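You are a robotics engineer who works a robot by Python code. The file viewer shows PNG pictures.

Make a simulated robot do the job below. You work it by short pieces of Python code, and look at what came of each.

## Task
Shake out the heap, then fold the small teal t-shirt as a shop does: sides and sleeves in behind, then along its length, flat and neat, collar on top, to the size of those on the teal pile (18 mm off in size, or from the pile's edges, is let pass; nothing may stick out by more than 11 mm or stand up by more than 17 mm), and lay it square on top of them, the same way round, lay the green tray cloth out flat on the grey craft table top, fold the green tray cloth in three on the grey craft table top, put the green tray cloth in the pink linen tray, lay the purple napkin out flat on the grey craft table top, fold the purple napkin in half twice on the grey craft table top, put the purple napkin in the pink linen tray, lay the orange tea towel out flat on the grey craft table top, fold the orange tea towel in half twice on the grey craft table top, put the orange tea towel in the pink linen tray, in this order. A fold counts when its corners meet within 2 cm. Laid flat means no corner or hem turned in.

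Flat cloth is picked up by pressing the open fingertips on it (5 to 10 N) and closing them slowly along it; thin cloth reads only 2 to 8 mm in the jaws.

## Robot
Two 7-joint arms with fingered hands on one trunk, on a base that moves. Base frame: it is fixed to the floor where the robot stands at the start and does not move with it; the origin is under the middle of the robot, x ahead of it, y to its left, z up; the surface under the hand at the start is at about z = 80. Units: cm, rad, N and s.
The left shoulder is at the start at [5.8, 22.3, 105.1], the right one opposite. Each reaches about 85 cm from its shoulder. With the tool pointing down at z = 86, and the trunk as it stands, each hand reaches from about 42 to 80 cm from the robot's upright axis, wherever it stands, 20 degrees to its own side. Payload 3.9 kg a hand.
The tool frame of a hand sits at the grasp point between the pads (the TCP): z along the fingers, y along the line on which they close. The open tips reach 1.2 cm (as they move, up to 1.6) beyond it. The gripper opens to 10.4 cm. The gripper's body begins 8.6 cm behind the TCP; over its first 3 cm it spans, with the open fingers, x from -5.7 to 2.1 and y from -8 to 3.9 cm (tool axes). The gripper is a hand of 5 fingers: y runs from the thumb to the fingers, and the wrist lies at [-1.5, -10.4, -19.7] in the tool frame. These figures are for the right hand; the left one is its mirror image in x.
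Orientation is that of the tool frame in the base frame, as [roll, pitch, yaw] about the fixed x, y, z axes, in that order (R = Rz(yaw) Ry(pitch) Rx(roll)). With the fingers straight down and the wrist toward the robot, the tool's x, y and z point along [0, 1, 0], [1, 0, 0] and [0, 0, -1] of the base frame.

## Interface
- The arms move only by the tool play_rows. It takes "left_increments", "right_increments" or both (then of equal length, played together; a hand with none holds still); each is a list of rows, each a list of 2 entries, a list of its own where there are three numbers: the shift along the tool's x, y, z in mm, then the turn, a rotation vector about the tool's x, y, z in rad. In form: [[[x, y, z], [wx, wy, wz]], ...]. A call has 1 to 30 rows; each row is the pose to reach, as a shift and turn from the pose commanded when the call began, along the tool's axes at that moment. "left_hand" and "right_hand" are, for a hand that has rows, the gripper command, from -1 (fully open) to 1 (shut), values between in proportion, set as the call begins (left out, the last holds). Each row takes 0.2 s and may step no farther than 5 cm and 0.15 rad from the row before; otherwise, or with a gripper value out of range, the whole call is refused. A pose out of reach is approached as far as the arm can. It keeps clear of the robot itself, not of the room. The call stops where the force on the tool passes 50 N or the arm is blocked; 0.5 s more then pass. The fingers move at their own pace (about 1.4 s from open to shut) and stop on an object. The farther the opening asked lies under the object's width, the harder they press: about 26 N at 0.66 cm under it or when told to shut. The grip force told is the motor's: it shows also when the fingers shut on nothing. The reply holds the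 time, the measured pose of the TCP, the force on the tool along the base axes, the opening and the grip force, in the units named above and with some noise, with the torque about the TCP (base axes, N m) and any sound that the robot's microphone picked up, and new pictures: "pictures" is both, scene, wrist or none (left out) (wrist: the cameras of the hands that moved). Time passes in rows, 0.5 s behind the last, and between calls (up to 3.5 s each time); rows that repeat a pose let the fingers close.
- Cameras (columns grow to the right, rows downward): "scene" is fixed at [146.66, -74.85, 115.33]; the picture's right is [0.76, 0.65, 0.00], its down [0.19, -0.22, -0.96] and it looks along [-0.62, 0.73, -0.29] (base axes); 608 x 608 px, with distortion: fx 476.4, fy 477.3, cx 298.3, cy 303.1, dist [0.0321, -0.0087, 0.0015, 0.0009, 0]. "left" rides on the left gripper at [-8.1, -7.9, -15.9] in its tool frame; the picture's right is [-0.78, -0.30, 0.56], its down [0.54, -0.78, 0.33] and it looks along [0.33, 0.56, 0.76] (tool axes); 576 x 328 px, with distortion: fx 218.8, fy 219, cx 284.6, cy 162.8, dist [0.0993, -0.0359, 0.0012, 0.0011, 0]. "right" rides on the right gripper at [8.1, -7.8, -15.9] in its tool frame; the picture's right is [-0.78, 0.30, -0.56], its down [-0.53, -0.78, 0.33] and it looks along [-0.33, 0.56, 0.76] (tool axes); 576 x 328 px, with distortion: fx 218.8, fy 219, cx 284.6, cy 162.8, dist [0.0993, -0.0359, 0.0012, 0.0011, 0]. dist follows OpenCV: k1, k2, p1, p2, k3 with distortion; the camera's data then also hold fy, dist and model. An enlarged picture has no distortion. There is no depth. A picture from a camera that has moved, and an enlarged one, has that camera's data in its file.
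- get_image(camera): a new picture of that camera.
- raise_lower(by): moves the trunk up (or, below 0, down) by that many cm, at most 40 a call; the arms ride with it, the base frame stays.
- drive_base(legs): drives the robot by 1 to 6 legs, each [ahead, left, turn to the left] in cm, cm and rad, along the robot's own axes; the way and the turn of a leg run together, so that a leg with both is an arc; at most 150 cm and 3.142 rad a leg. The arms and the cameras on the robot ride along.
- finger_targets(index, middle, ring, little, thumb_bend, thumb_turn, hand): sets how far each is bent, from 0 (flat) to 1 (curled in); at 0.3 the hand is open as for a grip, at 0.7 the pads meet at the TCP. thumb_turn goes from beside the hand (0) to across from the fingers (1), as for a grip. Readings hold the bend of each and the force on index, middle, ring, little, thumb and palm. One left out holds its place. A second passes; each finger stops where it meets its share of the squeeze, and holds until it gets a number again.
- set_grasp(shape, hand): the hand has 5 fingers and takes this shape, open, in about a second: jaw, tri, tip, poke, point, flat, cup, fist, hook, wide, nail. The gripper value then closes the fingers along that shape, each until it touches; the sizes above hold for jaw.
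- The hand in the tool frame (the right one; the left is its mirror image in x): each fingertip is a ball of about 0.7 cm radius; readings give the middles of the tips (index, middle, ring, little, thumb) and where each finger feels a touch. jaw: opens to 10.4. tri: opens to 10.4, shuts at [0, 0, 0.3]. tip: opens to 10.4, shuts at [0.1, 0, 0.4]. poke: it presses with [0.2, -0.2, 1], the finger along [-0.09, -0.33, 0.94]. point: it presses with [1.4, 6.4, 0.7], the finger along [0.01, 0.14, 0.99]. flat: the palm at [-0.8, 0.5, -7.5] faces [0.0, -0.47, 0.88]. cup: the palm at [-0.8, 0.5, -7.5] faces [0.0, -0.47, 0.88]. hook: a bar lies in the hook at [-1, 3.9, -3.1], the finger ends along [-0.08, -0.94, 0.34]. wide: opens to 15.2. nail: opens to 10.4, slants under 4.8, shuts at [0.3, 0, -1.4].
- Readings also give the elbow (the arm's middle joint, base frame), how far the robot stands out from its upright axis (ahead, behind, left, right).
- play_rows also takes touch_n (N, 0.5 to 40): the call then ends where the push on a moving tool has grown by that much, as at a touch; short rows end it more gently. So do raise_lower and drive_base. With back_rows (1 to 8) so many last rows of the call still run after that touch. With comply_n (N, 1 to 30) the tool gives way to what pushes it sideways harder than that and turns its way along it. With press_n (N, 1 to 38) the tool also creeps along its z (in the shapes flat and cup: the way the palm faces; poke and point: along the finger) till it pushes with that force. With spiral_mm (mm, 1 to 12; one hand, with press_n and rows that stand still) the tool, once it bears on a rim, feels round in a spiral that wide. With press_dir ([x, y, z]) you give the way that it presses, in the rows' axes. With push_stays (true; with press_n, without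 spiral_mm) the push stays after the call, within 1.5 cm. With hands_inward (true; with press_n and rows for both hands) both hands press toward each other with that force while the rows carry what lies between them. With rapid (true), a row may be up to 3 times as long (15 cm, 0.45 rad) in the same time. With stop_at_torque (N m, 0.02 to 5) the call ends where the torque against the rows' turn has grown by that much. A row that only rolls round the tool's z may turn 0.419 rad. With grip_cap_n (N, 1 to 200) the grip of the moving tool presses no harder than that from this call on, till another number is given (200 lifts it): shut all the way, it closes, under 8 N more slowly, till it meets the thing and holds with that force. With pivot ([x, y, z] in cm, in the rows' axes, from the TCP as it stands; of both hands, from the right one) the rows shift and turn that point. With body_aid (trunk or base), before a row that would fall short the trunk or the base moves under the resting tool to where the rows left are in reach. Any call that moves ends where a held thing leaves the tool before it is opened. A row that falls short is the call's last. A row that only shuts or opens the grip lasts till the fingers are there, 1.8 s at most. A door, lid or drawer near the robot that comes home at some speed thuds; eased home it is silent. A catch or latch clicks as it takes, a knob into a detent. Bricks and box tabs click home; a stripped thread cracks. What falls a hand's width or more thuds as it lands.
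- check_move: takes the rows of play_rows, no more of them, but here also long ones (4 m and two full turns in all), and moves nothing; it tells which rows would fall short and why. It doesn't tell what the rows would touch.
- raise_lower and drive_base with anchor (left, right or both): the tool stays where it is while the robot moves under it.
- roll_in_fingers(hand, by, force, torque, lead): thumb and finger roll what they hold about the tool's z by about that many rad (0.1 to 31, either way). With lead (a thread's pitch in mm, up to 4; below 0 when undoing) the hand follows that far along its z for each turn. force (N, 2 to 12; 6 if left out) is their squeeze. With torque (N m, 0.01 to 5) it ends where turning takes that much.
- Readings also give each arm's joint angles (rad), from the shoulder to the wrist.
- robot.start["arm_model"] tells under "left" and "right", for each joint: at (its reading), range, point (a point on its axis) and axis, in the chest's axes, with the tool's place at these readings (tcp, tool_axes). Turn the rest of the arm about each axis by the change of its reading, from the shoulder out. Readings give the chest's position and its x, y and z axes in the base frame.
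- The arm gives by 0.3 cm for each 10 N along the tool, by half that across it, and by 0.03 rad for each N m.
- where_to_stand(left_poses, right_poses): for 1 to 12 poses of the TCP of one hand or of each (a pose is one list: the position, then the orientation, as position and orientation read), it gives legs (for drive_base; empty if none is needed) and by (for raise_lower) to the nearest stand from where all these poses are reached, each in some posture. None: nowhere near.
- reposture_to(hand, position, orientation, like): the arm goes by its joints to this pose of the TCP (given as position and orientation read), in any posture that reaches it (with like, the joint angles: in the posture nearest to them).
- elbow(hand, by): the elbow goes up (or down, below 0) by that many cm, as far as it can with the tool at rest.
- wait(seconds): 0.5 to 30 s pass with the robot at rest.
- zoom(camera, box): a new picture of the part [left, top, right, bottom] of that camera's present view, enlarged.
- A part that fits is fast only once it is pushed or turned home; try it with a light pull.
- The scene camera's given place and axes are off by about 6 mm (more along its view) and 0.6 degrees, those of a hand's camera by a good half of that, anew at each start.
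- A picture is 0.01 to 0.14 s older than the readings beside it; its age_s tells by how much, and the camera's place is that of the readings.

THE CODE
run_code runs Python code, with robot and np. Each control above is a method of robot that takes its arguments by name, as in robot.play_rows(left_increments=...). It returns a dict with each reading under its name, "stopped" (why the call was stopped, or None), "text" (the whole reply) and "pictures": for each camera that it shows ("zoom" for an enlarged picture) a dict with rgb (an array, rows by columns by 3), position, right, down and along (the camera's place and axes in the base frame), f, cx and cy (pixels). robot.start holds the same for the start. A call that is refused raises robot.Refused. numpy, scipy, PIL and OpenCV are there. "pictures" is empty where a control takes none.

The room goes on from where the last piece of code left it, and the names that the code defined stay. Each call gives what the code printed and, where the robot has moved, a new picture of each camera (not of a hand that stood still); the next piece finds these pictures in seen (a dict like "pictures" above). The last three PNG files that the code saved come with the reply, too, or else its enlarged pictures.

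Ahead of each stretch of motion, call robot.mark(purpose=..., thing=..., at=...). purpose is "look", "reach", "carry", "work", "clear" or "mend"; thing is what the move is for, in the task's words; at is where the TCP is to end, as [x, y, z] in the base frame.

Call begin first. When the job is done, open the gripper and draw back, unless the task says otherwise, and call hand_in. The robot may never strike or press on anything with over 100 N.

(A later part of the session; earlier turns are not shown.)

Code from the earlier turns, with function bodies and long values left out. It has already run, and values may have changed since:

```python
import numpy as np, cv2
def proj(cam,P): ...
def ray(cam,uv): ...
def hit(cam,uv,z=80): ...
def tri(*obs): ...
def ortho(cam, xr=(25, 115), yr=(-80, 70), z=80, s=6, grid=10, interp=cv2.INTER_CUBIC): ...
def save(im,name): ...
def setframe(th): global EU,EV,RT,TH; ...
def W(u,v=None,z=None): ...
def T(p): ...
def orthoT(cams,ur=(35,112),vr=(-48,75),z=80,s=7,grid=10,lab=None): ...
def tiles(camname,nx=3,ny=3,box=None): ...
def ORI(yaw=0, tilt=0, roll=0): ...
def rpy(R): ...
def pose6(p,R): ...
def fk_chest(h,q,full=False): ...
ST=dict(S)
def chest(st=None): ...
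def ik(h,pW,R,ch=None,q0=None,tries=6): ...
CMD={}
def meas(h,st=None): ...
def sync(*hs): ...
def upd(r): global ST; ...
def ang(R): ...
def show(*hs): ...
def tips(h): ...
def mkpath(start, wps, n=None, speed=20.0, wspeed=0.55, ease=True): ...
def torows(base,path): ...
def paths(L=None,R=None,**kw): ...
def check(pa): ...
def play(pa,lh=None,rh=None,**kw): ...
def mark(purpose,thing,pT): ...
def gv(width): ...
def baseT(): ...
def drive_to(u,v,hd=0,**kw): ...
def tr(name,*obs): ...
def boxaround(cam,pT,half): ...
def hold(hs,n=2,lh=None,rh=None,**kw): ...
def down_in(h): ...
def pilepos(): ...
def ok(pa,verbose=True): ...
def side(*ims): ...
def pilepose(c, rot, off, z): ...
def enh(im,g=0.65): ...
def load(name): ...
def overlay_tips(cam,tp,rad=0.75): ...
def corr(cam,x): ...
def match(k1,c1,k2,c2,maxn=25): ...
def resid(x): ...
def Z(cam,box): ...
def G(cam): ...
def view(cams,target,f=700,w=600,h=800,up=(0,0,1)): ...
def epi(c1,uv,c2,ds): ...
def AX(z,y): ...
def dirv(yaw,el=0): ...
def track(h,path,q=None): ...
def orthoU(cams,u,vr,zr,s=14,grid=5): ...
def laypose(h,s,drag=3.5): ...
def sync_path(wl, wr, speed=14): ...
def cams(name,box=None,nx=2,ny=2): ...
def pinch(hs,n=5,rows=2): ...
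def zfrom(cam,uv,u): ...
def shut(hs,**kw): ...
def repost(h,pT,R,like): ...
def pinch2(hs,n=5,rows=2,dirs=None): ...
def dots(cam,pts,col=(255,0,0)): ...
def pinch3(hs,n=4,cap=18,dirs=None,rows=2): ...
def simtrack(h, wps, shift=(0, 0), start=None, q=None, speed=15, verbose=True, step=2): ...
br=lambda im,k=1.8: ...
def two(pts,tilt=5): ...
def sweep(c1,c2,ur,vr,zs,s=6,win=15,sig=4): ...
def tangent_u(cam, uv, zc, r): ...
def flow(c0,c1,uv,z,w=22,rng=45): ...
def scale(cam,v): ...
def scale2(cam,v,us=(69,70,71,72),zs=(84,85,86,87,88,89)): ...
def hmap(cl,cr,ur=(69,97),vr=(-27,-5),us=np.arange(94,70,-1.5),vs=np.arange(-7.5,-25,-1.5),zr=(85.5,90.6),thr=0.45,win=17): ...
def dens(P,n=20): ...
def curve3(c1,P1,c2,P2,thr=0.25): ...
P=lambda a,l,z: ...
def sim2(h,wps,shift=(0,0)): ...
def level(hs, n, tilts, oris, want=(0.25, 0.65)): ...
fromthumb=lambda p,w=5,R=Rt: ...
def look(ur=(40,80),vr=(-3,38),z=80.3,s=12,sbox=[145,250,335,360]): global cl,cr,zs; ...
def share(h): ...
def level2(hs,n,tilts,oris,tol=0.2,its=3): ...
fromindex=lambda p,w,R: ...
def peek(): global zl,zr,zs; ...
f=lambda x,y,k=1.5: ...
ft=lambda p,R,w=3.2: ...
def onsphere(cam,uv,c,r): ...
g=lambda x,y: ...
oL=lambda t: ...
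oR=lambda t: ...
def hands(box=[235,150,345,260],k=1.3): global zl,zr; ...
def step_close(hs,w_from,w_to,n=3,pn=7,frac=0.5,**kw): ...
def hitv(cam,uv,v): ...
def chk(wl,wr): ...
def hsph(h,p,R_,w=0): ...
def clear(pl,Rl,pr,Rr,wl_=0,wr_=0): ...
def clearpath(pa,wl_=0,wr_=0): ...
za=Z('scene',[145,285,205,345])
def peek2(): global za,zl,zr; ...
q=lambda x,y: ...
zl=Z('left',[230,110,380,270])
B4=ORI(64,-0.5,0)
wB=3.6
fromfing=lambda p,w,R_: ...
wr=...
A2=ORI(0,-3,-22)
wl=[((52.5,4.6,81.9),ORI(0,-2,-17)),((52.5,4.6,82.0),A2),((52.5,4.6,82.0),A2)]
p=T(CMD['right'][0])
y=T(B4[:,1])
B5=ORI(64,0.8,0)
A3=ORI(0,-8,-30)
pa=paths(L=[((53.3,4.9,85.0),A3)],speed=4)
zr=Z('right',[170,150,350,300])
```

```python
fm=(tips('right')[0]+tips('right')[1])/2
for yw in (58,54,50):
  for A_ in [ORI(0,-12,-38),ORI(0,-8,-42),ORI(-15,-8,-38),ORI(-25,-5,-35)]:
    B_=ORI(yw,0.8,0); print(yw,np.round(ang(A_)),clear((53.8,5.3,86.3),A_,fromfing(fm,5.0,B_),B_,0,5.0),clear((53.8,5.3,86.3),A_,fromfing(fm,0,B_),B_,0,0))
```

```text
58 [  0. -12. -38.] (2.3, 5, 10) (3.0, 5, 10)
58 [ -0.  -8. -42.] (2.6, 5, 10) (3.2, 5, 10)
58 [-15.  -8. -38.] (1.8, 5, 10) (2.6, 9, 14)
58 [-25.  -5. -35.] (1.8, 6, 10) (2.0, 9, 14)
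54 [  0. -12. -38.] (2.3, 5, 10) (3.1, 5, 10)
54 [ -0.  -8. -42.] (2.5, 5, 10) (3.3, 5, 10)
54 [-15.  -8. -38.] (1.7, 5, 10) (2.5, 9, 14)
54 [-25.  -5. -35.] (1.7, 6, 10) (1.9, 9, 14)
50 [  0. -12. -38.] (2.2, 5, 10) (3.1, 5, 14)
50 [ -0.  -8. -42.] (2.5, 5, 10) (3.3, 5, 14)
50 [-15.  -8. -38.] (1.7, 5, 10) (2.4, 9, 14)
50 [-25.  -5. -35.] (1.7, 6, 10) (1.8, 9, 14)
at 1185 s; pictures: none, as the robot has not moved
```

```python
A4=ORI(0,-10,-40); B6=ORI(52,1.0,0)
pb=fromfing(fm,5.2,B6); pb[2]=T(CMD['right'][0])[2]
pa=paths(L=[((53.8,5.3,86.3),A4)],R=[(pb,B6)],speed=4)
if ok(pa) and clearpath(pa,0,5.2)>1.5: play(pa,rh=gv(5.2))
show(); print(share('right')); print(np.round(tips('right'),1)); peek2()
zr=Z('right',[170,150,350,300]); save(br(zr['rgb'],1.6),'b.png')
```

```text
OK
clearance (2.4, 5, 10) row 1 of 3
L T [53.77  5.35 86.16] ytr [ -0.2  -9.9 -40.1] F [-0.3 -0.4 -0.1] w 0.02 gf 10.5 ff [0.0, 0.0, 0.1, 0.0, 0.0, 0.1] q [ 1.56  0.3  -1.44  1.82  0.89 -1.08  1.89]
R T [61.43  1.81 81.22] ytr [51.9  1.1  0.1] F [-0.8  0.9  3.5] w 5.36 gf 0.1 ff [0.0, 0.0, 0.0, 0.0, 0.0, 0.1] q [ 1.52  0.86 -1.36  1.64  1.54 -0.96 -0.18]
  t 1185.6 stopped None
(-0.22154025599013172, 3.5)
[[62.9  5.2 80.9]
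 [64.2  4.  80.9]
 [62.9 -0.4 86.8]
 [63.7 -1.1 87.5]
 [59.3 -0.8 80.9]]
at 1186 s; pictures: scene, right, left, a.png, c.png, b.png
```

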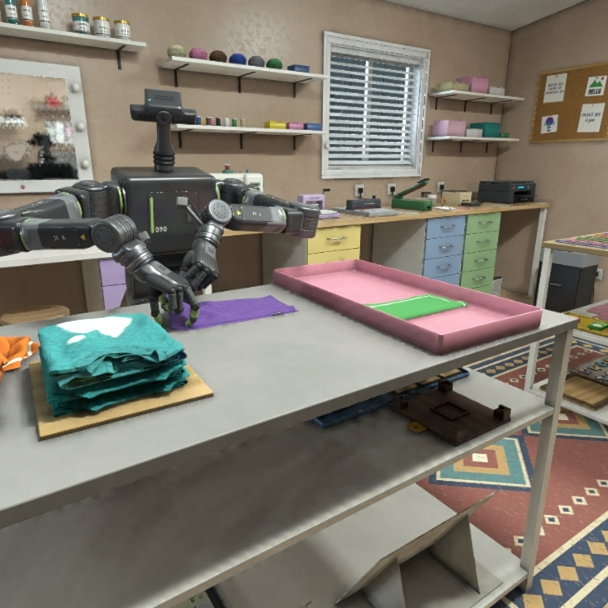

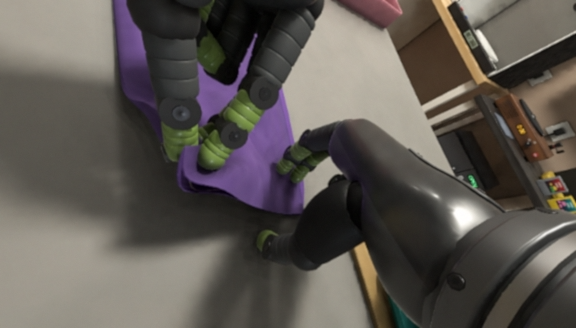

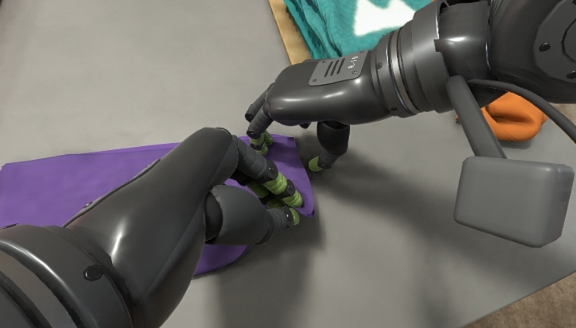

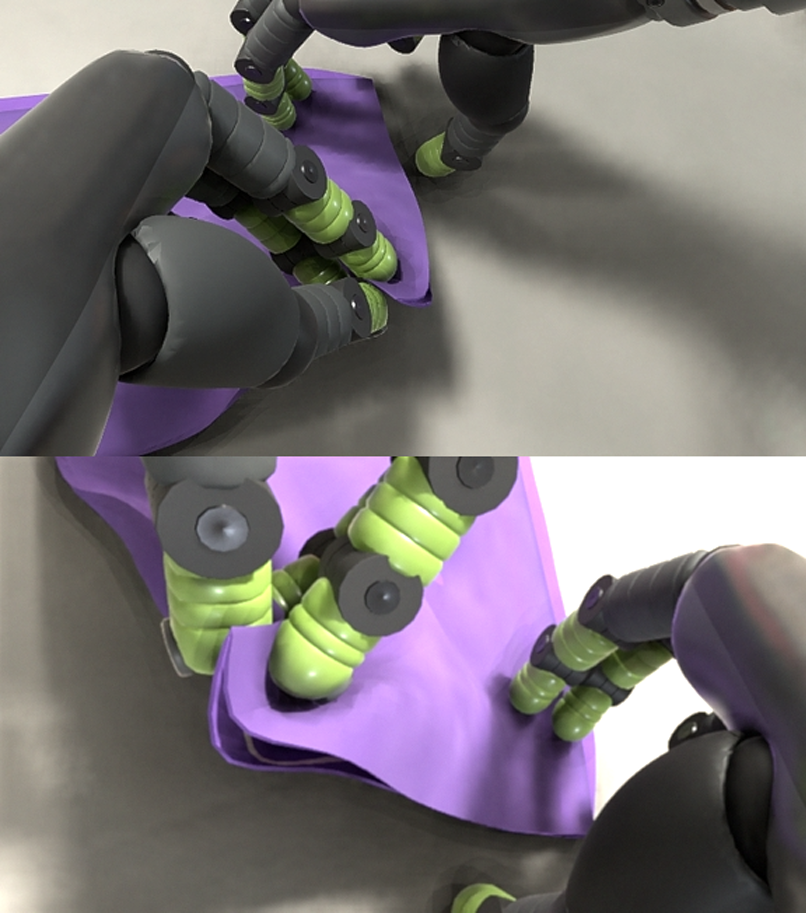

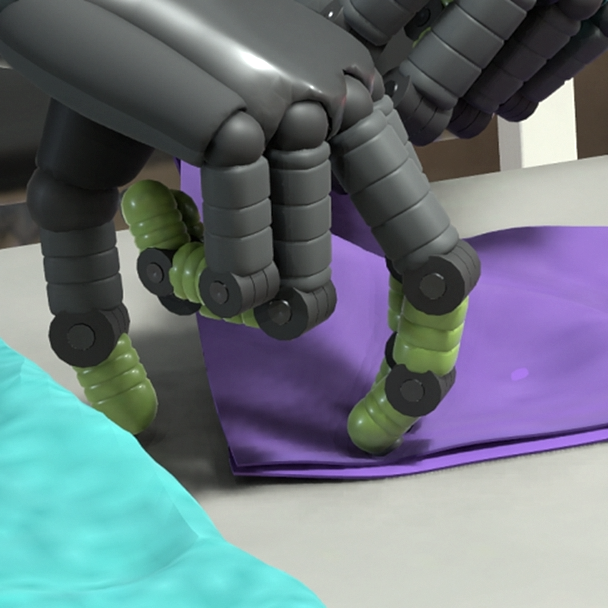

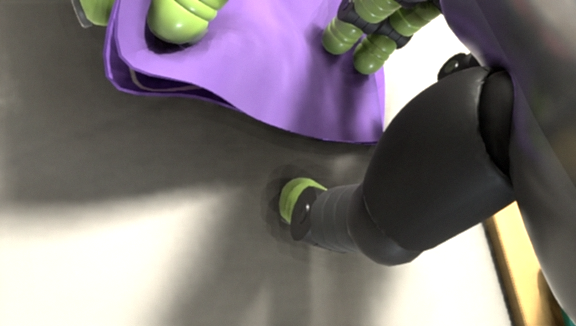

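```python
curve3(zr,np.array([(230,108),(260,122),(290,133),(330,140),(375,143)]),zl,np.array([(428,290),(426,230),(415,190),(400,155),(387,125),(378,100),(372,78)])/1.4)
p=T(CMD['right'][0]); y=T(B6[:,1]); y[2]=0
pa={'right':[(W(p+1.55*y*k+[0,0,0.04]),B6) for k in (0.4,0.8,1,1)]}
mark('work','purple napkin',p+2.4*y)
play(pa,rh=gv(2.2),grip_cap_n=11)
show('right'); print(np.round(tips('right'),1)); peek2()
zr=Z('right',[170,150,350,300]); save(br(zr['rgb'],1.6),'b.png')
```

```text
[230 108] [[55.3, 2.2, 85.6]]
[260 122] [[56.5, 1.8, 84.7]]
[290 133] [[58.0, 1.4, 83.6]]
[330 140] [[60.3, 1.0, 82.2]]
[375 143] [[63.4, 0.5, 80.9]]
R T [62.42  2.92 81.14] ytr [51.8  0.8  0.2] F [-0.3  0.2  2.6] w 2.16 gf 8.3 ff [0.1, 0.0, 0.1, 0.1, 0.1, 0.1] q [ 1.53  0.81 -1.36  1.59  1.53 -0.97 -0.17]
  t 1187.0 stopped None
[[62.6  4.5 81. ]
 [63.9  3.2 81.1]
 [63.9  0.7 87.3]
 [64.7  0.  87.6]
 [61.8  2.2 81.2]]
at 1188 s; pictures: scene, right, a.png, c.png, b.png
```

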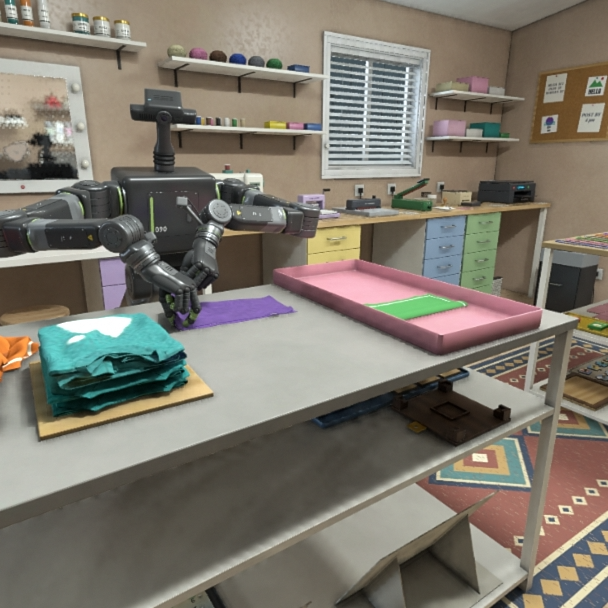

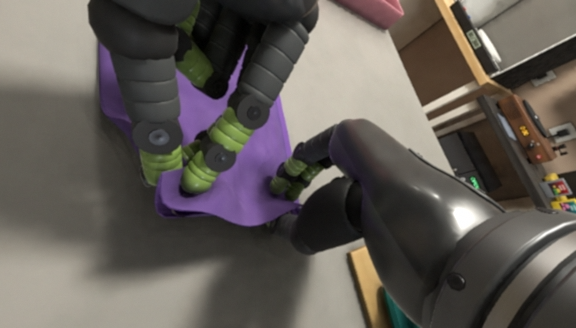

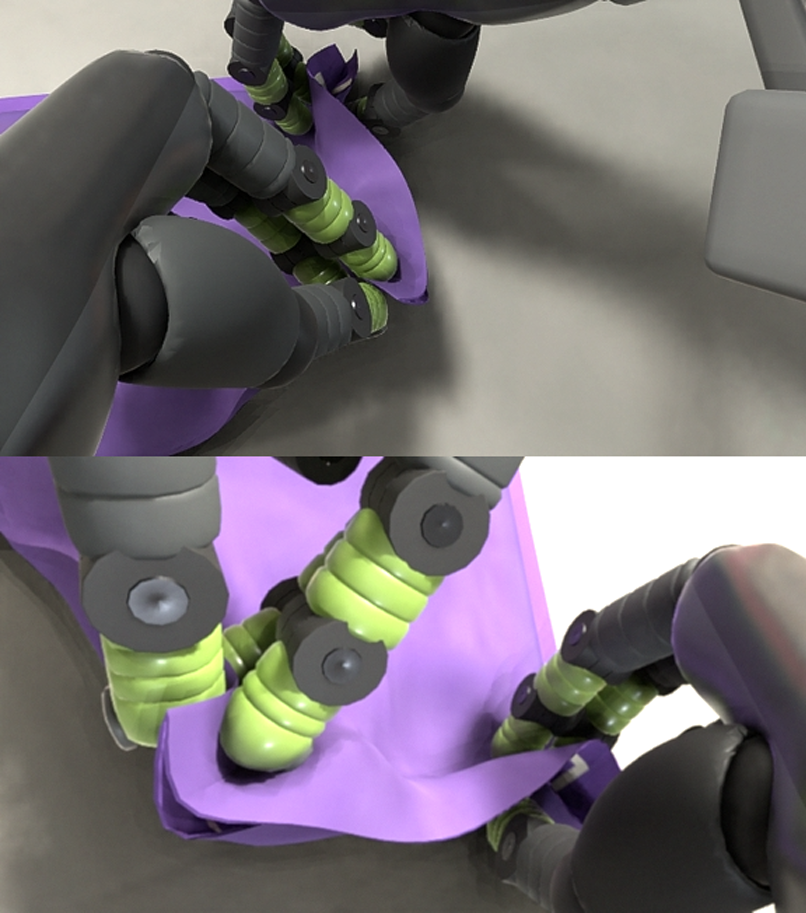

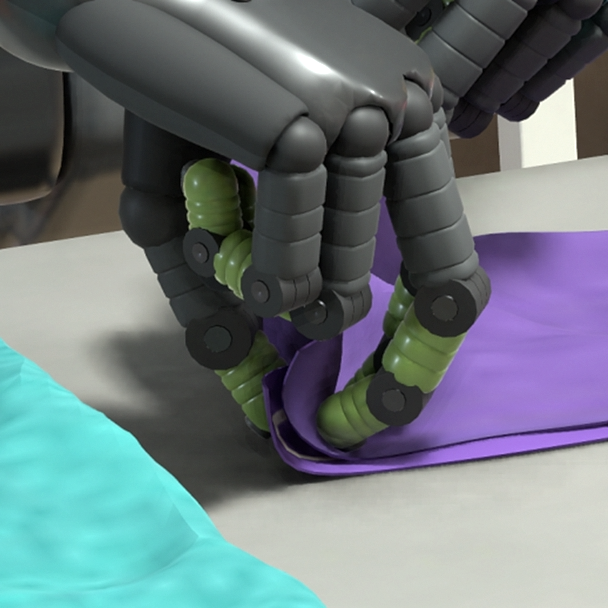

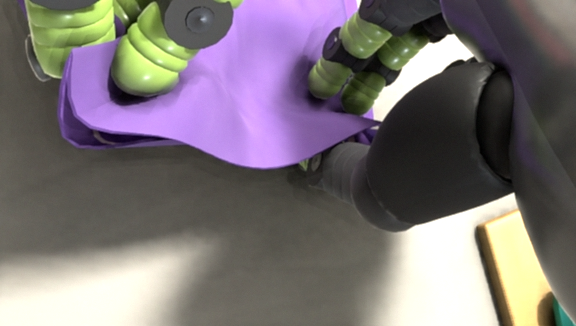

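```python
p=T(CMD['right'][0])
pa={'right':[(W(p+0.25*y+[0,0,0.55]),B6),(W(p+0.35*y+[0,0,0.65]),B6)]}
play(pa,rh=1,grip_cap_n=11)
for i in range(2):
    if ST['right_gripper_force']>8 and ST['right_gripper_force']<13: break
    hold(['right'],1)
show('right'); print(np.array(ST['right_fingertips'])); peek2()
zs=Z('scene',[145,250,335,360]); save(zs['rgb'],'b.png')
```

```text
R T [62.45  3.17 81.84] ytr [51.8  0.8  0.2] F [-0.5 -0.4  1. ] w 1.24 gf 10.7 ff [0.0, 0.0, 0.0, 0.1, 0.1, 0.0] q [ 1.54  0.8  -1.36  1.59  1.53 -0.99 -0.16]
  t 1189.0 stopped None
[[ 0.81  0.84  0.19]
 [-0.9   0.9   0.19]
 [-2.58 -0.62 -6.34]
 [-3.65 -0.55 -6.78]
 [ 0.19 -0.56  0.02]]
at 1189 s; pictures: scene, right, a.png, c.png, b.png
```

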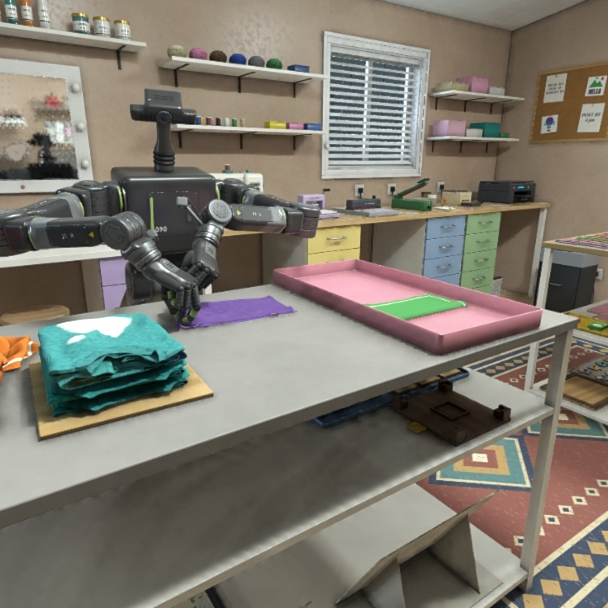

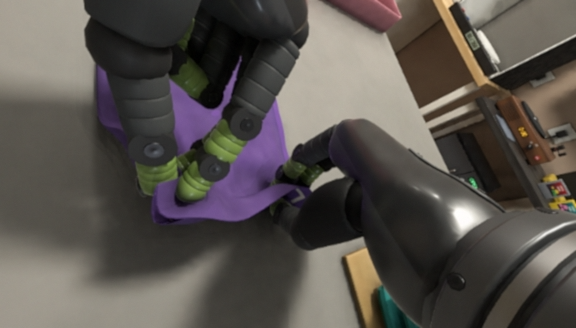

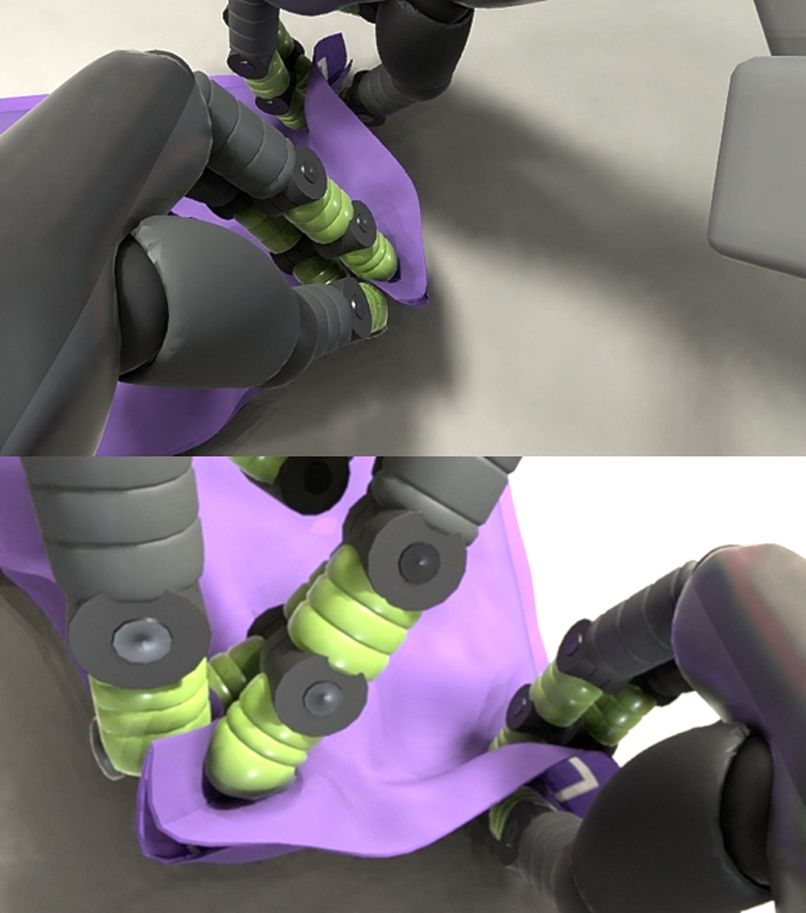

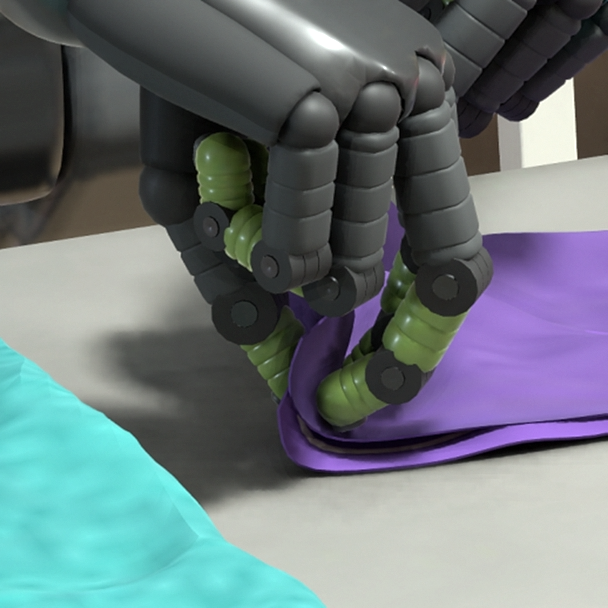

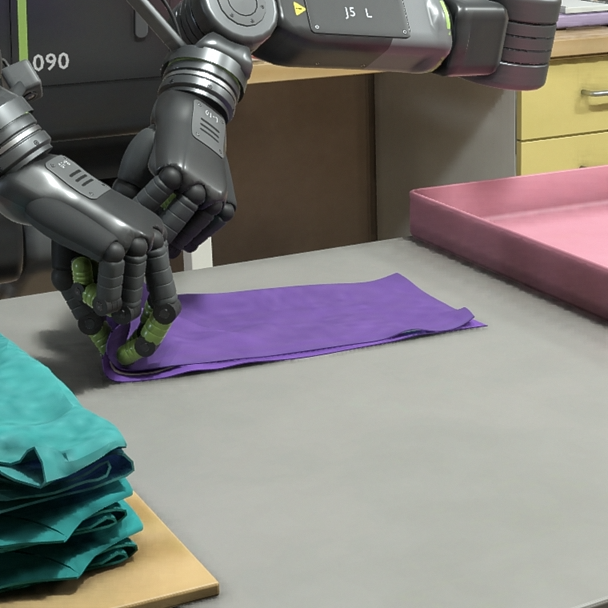

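```python
A5=ORI(0,-4,-36); B7=ORI(62,0,2)
wl=[((52.9,8,90),ORI(0,-7,-38)),((52.7,14.5,92.3),A5)]
wr=[((62.6,6.3,88),ORI(56,1,1)),((62.8,14.5,92.3),B7)]
pa=sync_path(wl,wr,speed=9)
mark('work','purple napkin',(62.8,14.5,92.3))
if ok(pa) and clearpath(pa,0,0)>1.5: play(pa)
show(); look((42,76),(-4,40),z=80.3,s=14)
zb=Z('scene',[255,275,315,335]); save(br(zb['rgb'],1.3),'a.png')
```

```text
OK
clearance (3.4, 5, 10) row 0 of 10
L T [52.74 14.6  92.21] ytr [  0.1  -4.  -35.9] F [ 2.5  1.  -0.3] w 0.02 gf 10.0 ff [0.1, 0.0, 0.1, 0.0, 0.1, 0.0] q [ 1.67  0.56 -1.36  2.06  1.   -1.18  1.8 ]
R T [62.84 14.58 91.99] ytr [61.8 -0.   1.7] F [-2.5 -0.3 -0.8] w 0.93 gf 11.4 ff [0.0, 0.0, 0.0, 0.0, 0.1, 0.0] q [ 1.73  0.5  -1.3   1.4   1.65 -1.19 -0.18]
  t 1191.6 stopped None
at 1192 s; pictures: scene, right, left, b.png, c.png, a.png
```

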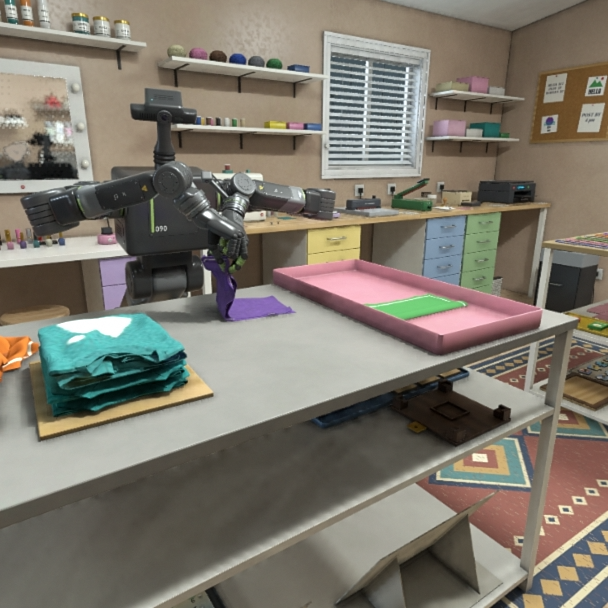

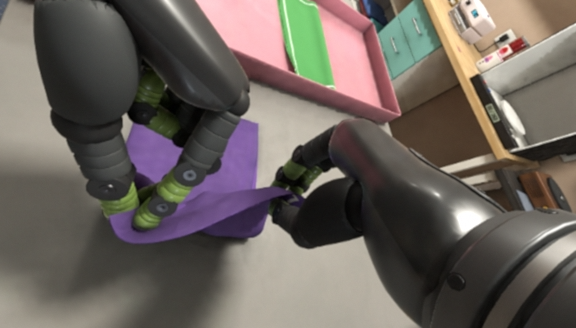

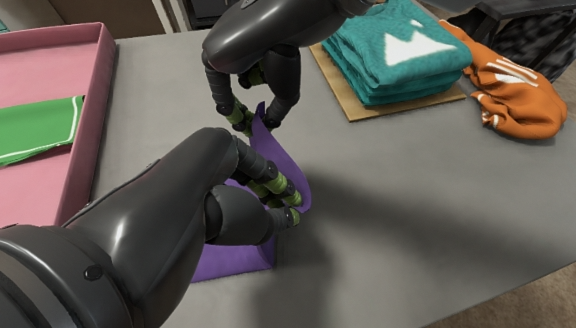

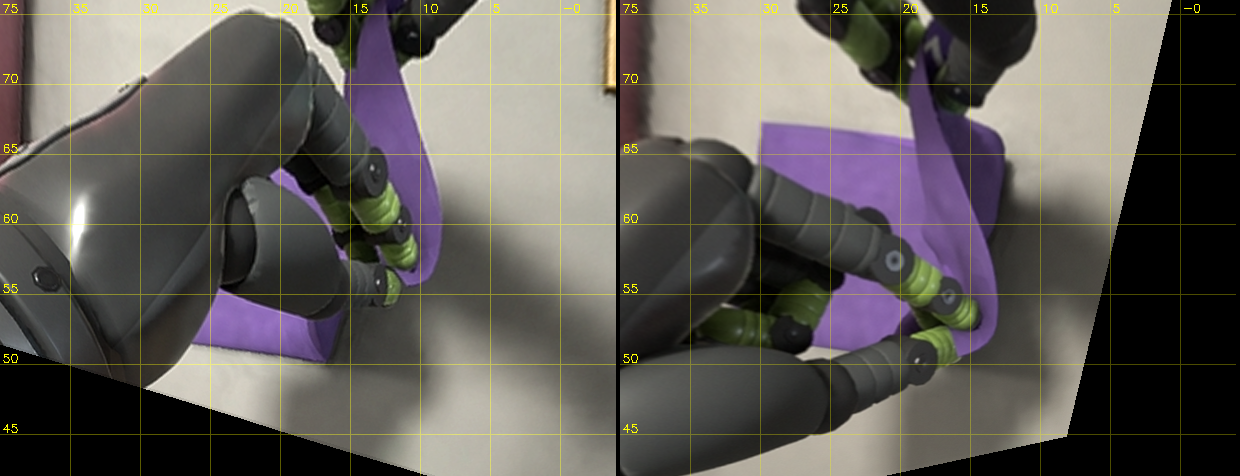

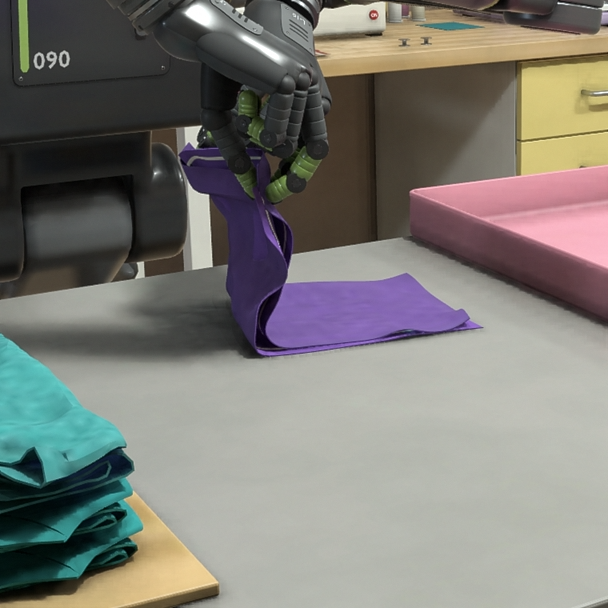

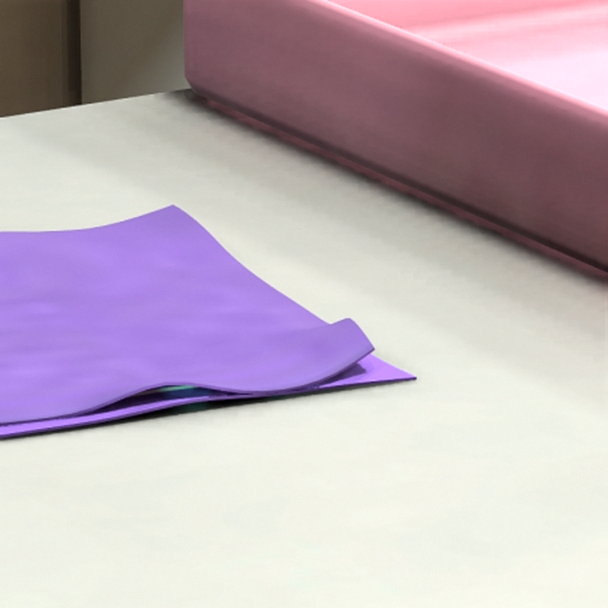

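```python
zr=Z('right',[215,100,295,150]); save(cv2.resize(br(zr['rgb'],1.5),None,fx=1.5,fy=1.5,interpolation=cv2.INTER_CUBIC),'a.png')
zc=Z('scene',[195,240,265,330]); save(br(zc['rgb'],1.4),'c.png')
zl=Z('left',[225,80,315,150]); zr3=Z('right',[255,165,335,225]); save(np.vstack([br(zl['rgb'],1.5),br(zr3['rgb'],1.6)]),'b.png')
```

```text
at 1192 s; pictures: a.png, c.png, b.png
```

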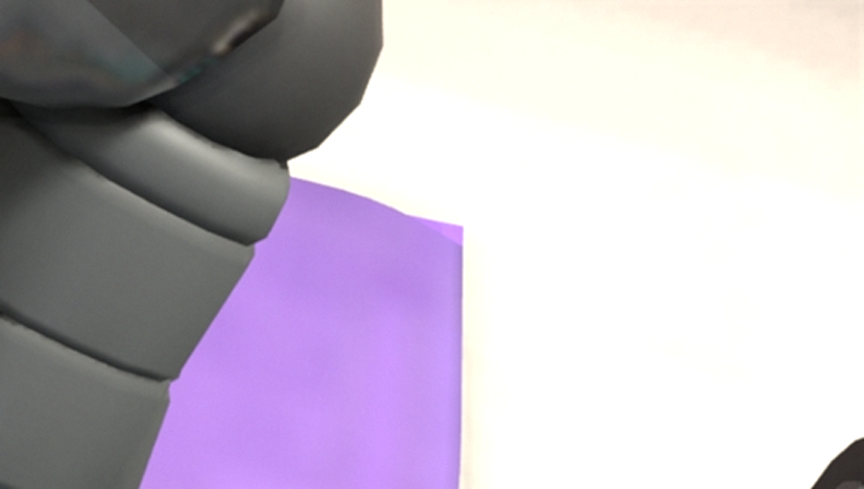

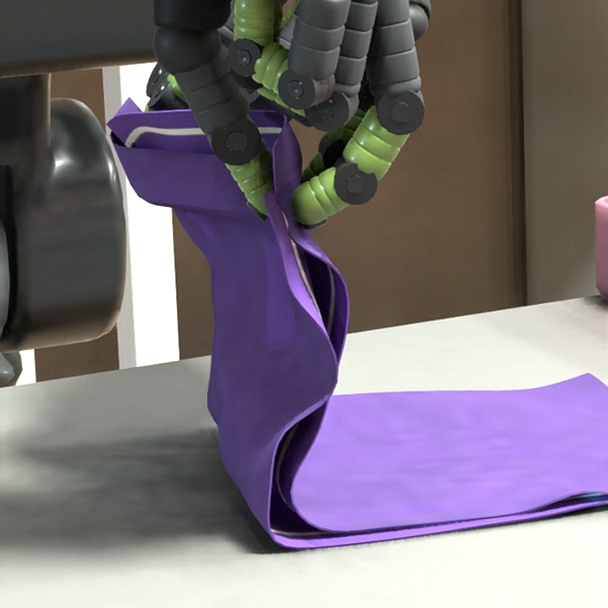

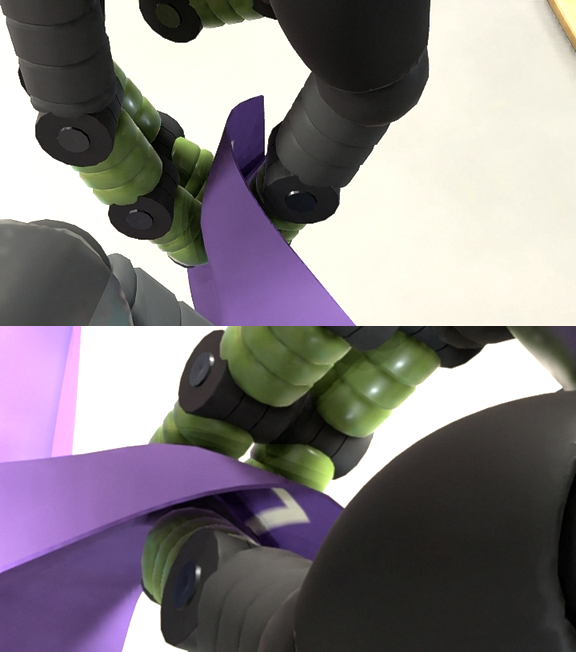

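```python
FLb=tr('FLbot',(zr,f(463,226)),(zb,(417,379))); FLt=tr('FLtop',(zr,f(463,246)),(zb,(375,349)))
print(np.linalg.norm(FLb-FLt))
Ct=tr('heldcorner',(zl,(263,96)),(zc,(285,113))); print(np.round((W(Ct)-meas('right')[0])@meas('right')[1],2))
tr('heldbot',(zl,(264,155)),(zc,(270,190)))
print('NL crease',np.round(hitv(zb,(174,205),30.2),1),np.round(T(hit(zb,(174,205),81.3)),1))
print('bottom of hang far',np.round(zfrom(zc,(272,540),65.7),1),np.round(zfrom(zc,(337,370),65.5),1))
```

```text
FLbot [67.64 30.24 79.94] [0.06 0.06]
FLtop [67.19 29.32 80.73] [0.06 0.06]
1.2925417135620454
heldcorner [63.67 13.93 94.7 ] [0.37 0.37]
[-0.95 -0.18 -2.74]
heldbot [64.05 13.53 92.29] [0.02 0.02]
NL crease [56.  30.2 81.6] [55.1 30.7 81.3]
bottom of hang far [65.7 12.3 80.7] [65.5 15.1 86.2]
at 1192 s; pictures: none, as the robot has not moved
```

```python
A6=ORI(0,0,-62); B8=ORI(66,-10,0); B9=ORI(66,-16,0)
wl=[((54.2,20,90.8),ORI(0,-2,-50)),((55.4,24,88),A6)]
wr=[((64,19.8,91.2),ORI(64,-5,1)),((65.2,23.5,88),B8)]
print(sim2('left',wl)); print(sim2('right',wr+[((66,26.3,82.2),B9),((66.3,29.5,83),B8)]))
pa=sync_path(wl,wr,speed=8)
mark('work','purple napkin',(65.2,23.5,88))
if ok(pa) and clearpath(pa,0,0)>1.5: play(pa)
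show(); look((42,76),(-4,40),z=80.3,s=14)
zc=Z('scene',[215,255,305,335]); save(br(zc['rgb'],1.4),'c.png')
```

```text
(np.float64(0.0), array([ 1.29,  0.63, -1.35,  2.05,  0.9 , -1.1 ,  1.7 ]), array([ 1.63,  0.98, -1.31,  2.11,  0.98, -0.43,  1.78]), array([ 1.29,  0.98, -1.31,  2.05,  0.9 , -0.43,  1.7 ]), array([28., 67., 96.]))
(np.float64(0.0), array([ 1.69, -0.13, -1.45,  0.67,  1.59, -1.26, -0.4 ]), array([ 1.76,  0.43, -1.31,  1.34,  1.65, -1.18, -0.19]), array([ 1.69, -0.13, -1.42,  0.67,  1.59, -1.18, -0.39]), array([ 42.,   3., 103.]))
OK
clearance (4.3, 5, 16) row 0 of 8
L T [55.61 24.17 87.81] ytr [ -0.2   0.1 -62.1] F [-0.   0.4 -1. ] w 0.02 gf 10.3 ff [0.0, 0.0, 0.1, 0.0, 0.0, 0.0] q [ 1.28  0.98 -1.3   2.06  0.9  -0.43  1.68]
R T [65.35 23.42 87.67] ytr [ 65.5 -10.1   0. ] F [-0.4  0.1 -0.1] w 0.37 gf 11.0 ff [0.0, 0.0, 0.0, 0.0, 0.0, 0.0] q [ 1.75  0.11 -1.41  0.99  1.61 -1.26 -0.28]
  t 1194.8 stopped None
at 1195 s; pictures: scene, right, left, b.png, a.png, c.png
```

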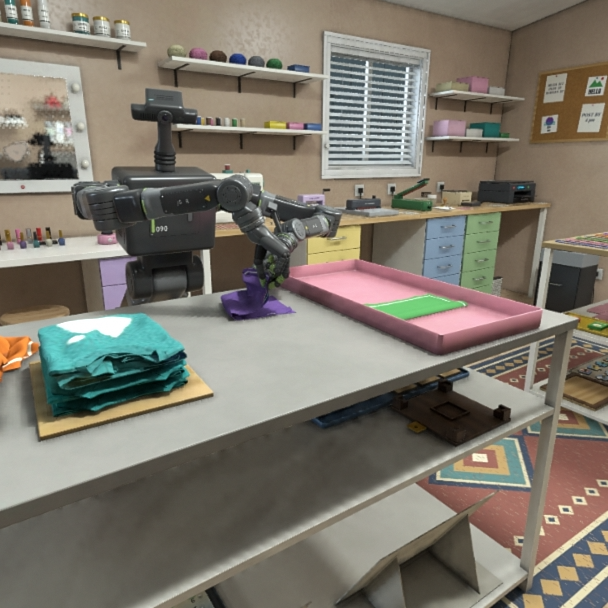

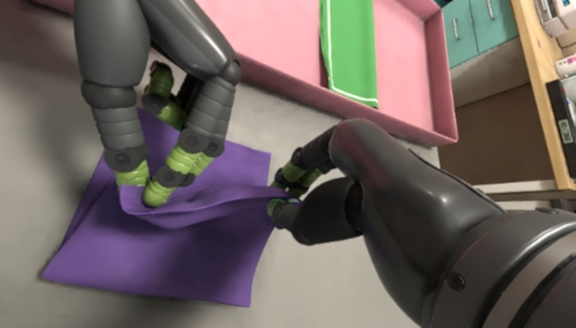

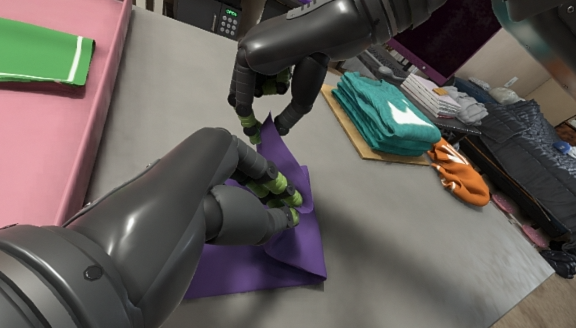

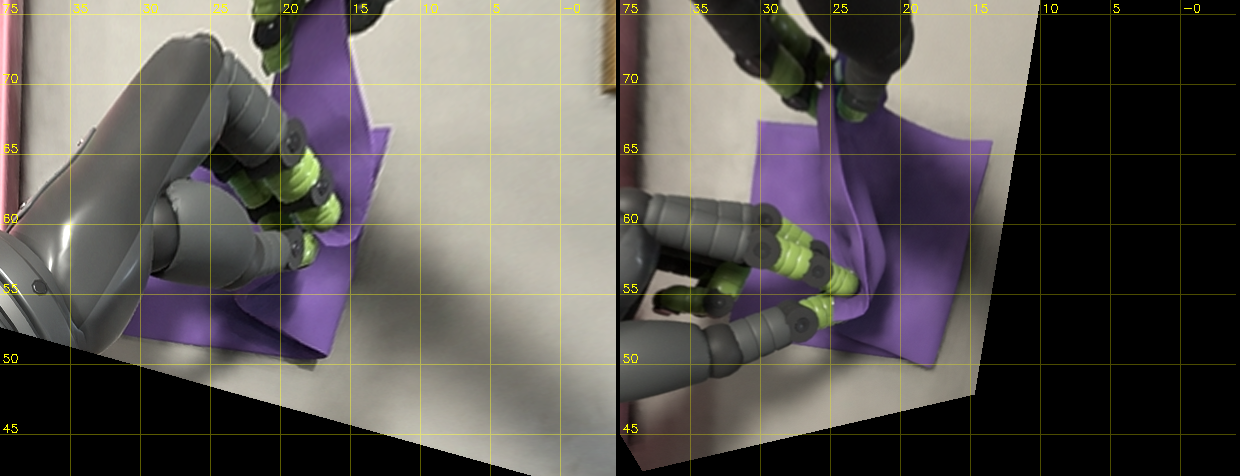

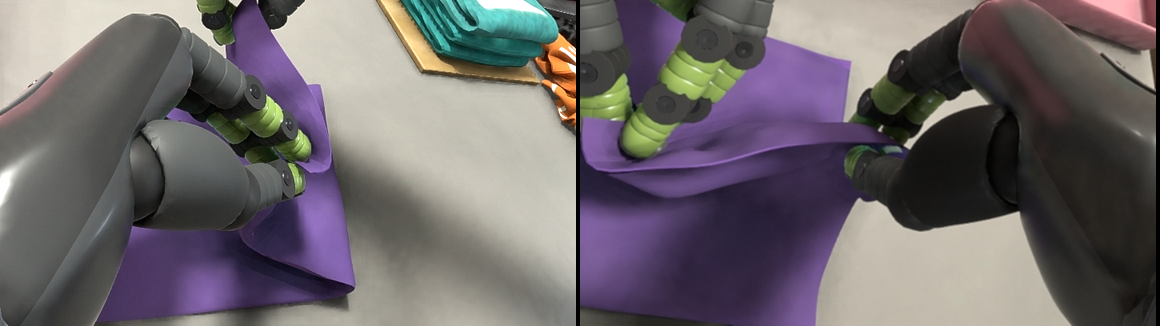

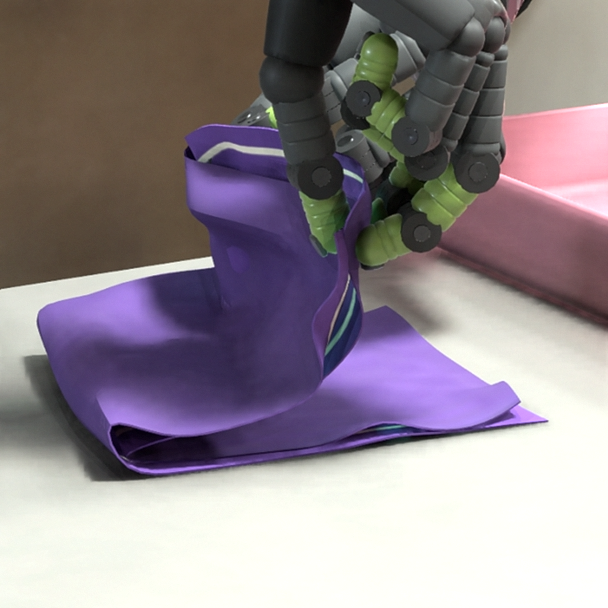

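```python
A7=ORI(0,2,-54); B8b=ORI(66,-14,0)
pa=sync_path([((55.4,26.6,85.6),A7)],[((65.9,25.9,85),B8b)],speed=5)
if ok(pa) and clearpath(pa,0,0)>1.5: play(pa)
show()
mark('clear','purple napkin',(50,33,91))
pa=paths(L=[((55.0,27.4,85.9),A7),((53.2,30.5,87.2),A7),((50,33,91),ORI(0,8,-40))],speed=6)
if ok(pa) and clearpath(pa,2.4,0)>1.5: play(pa,lh=gv(2.4))
show(); look((42,76),(-4,40),z=80.3,s=14)
zc=Z('scene',[215,255,305,335]); save(br(zc['rgb'],1.4),'c.png')
```

```text
OK
clearance (4.7, 6, 3) row 0 of 5
L T [55.58 26.74 85.49] ytr [  0.1   2.1 -53.9] F [ 2.9  0.5 -0.4] w 0.02 gf 10.3 ff [0.0, 0.1, 0.0, 0.1, 0.1, 0.1] q [ 1.3   1.02 -1.34  2.07  0.88 -0.49  1.6 ]
R T [66.01 25.74 84.75] ytr [ 65.8 -14.4   0. ] F [-2.2  0.2 -0.7] w 0.37 gf 11.0 ff [0.1, 0.1, 0.1, 0.1, 0.0, 0.0] q [ 1.73 -0.04 -1.43  0.76  1.59 -1.28 -0.36]
  t 1196.5 stopped None
OK
clearance (5.2, 6, 3) row 0 of 11
L T [50.1  33.12 90.87] ytr [  0.2   8.1 -40. ] F [-0.4  0.1 -0.9] w 2.64 gf 0.0 ff [0.0, 0.1, 0.0, 0.0, 0.0, 0.0] q [ 1.46  1.28 -1.28  2.35  0.98 -0.72  1.49]
R T [66.01 25.74 84.78] ytr [ 65.7 -14.2  -0. ] F [0.2 0.4 0.4] w 0.4 gf 10.7 ff [0.1, 0.0, 0.0, 0.0, 0.0, 0.0] q [ 1.73 -0.04 -1.43  0.76  1.59 -1.28 -0.36]
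  t 1199.3 stopped None
at 1199 s; pictures: scene, right, left, b.png, a.png, c.png
```

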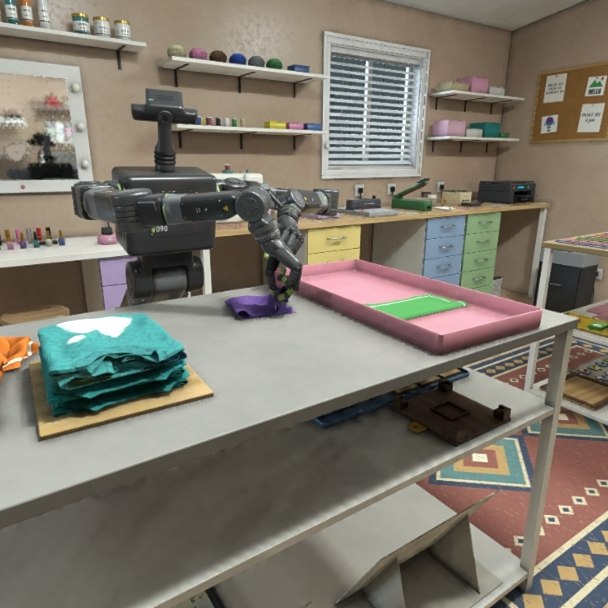

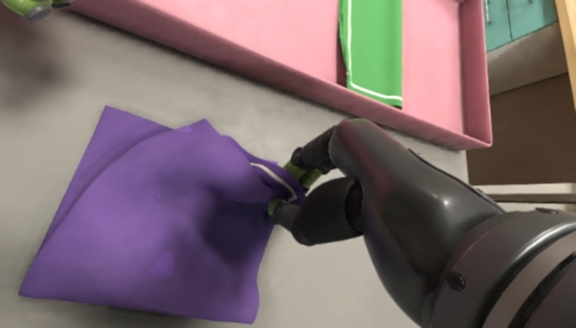

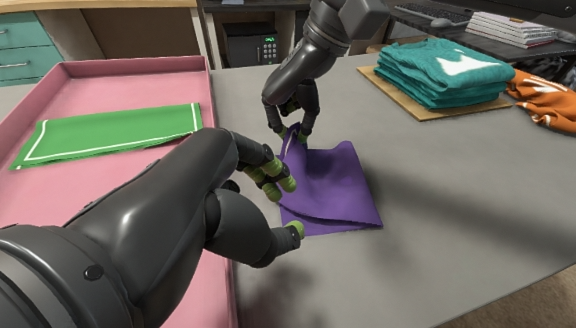

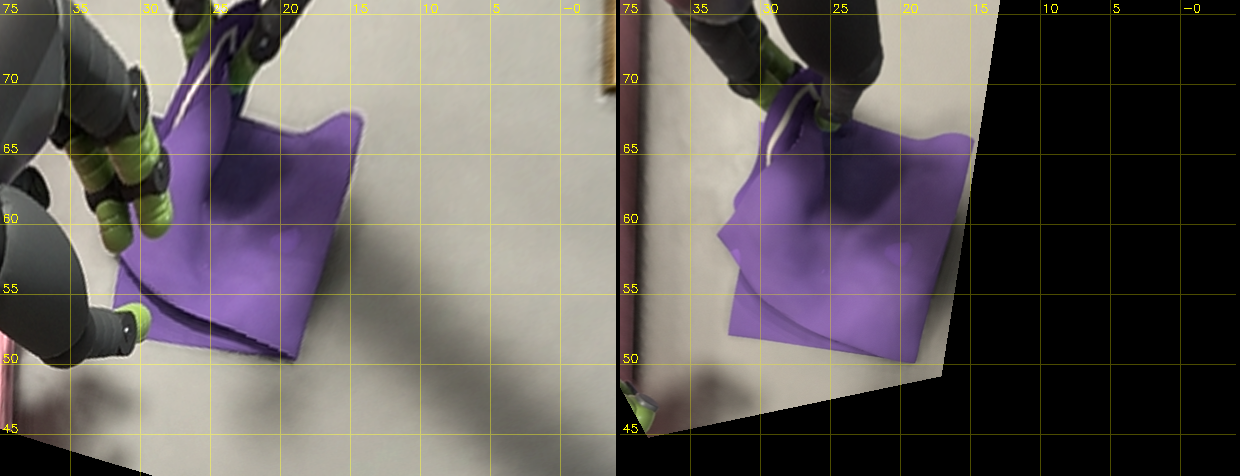

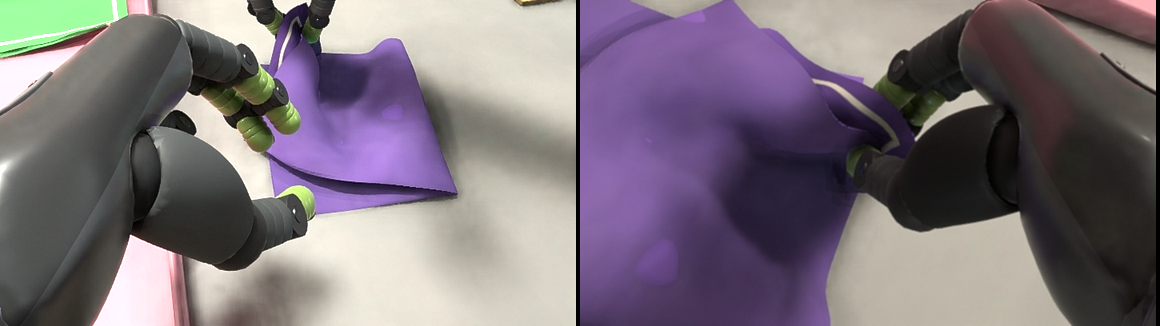

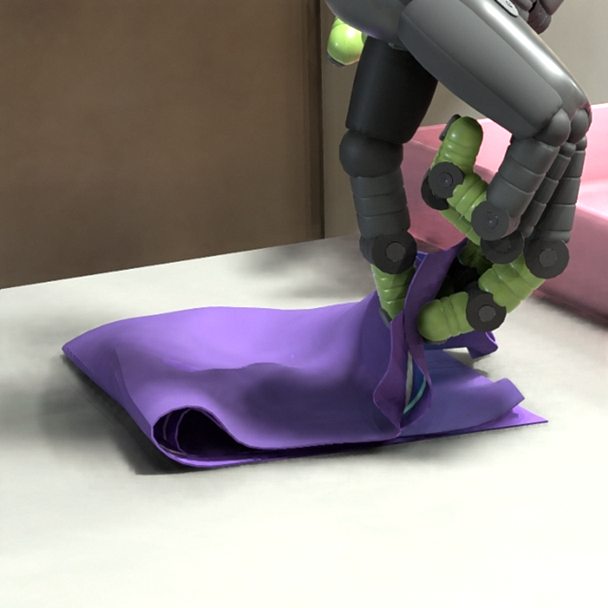

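```python
zr=Z('right',[80,90,280,230]); zl=Z('left',[250,150,400,250])
save(cv2.resize(np.vstack([br(zl['rgb'],1.4),br(zr['rgb'],1.6)]),None,fx=1.5,fy=1.5,interpolation=cv2.INTER_CUBIC),'a.png')
zd=Z('scene',[265,280,305,320]); save(br(zd['rgb'],1.6),'c.png')
```

```text
at 1199 s; pictures: a.png, c.png
```

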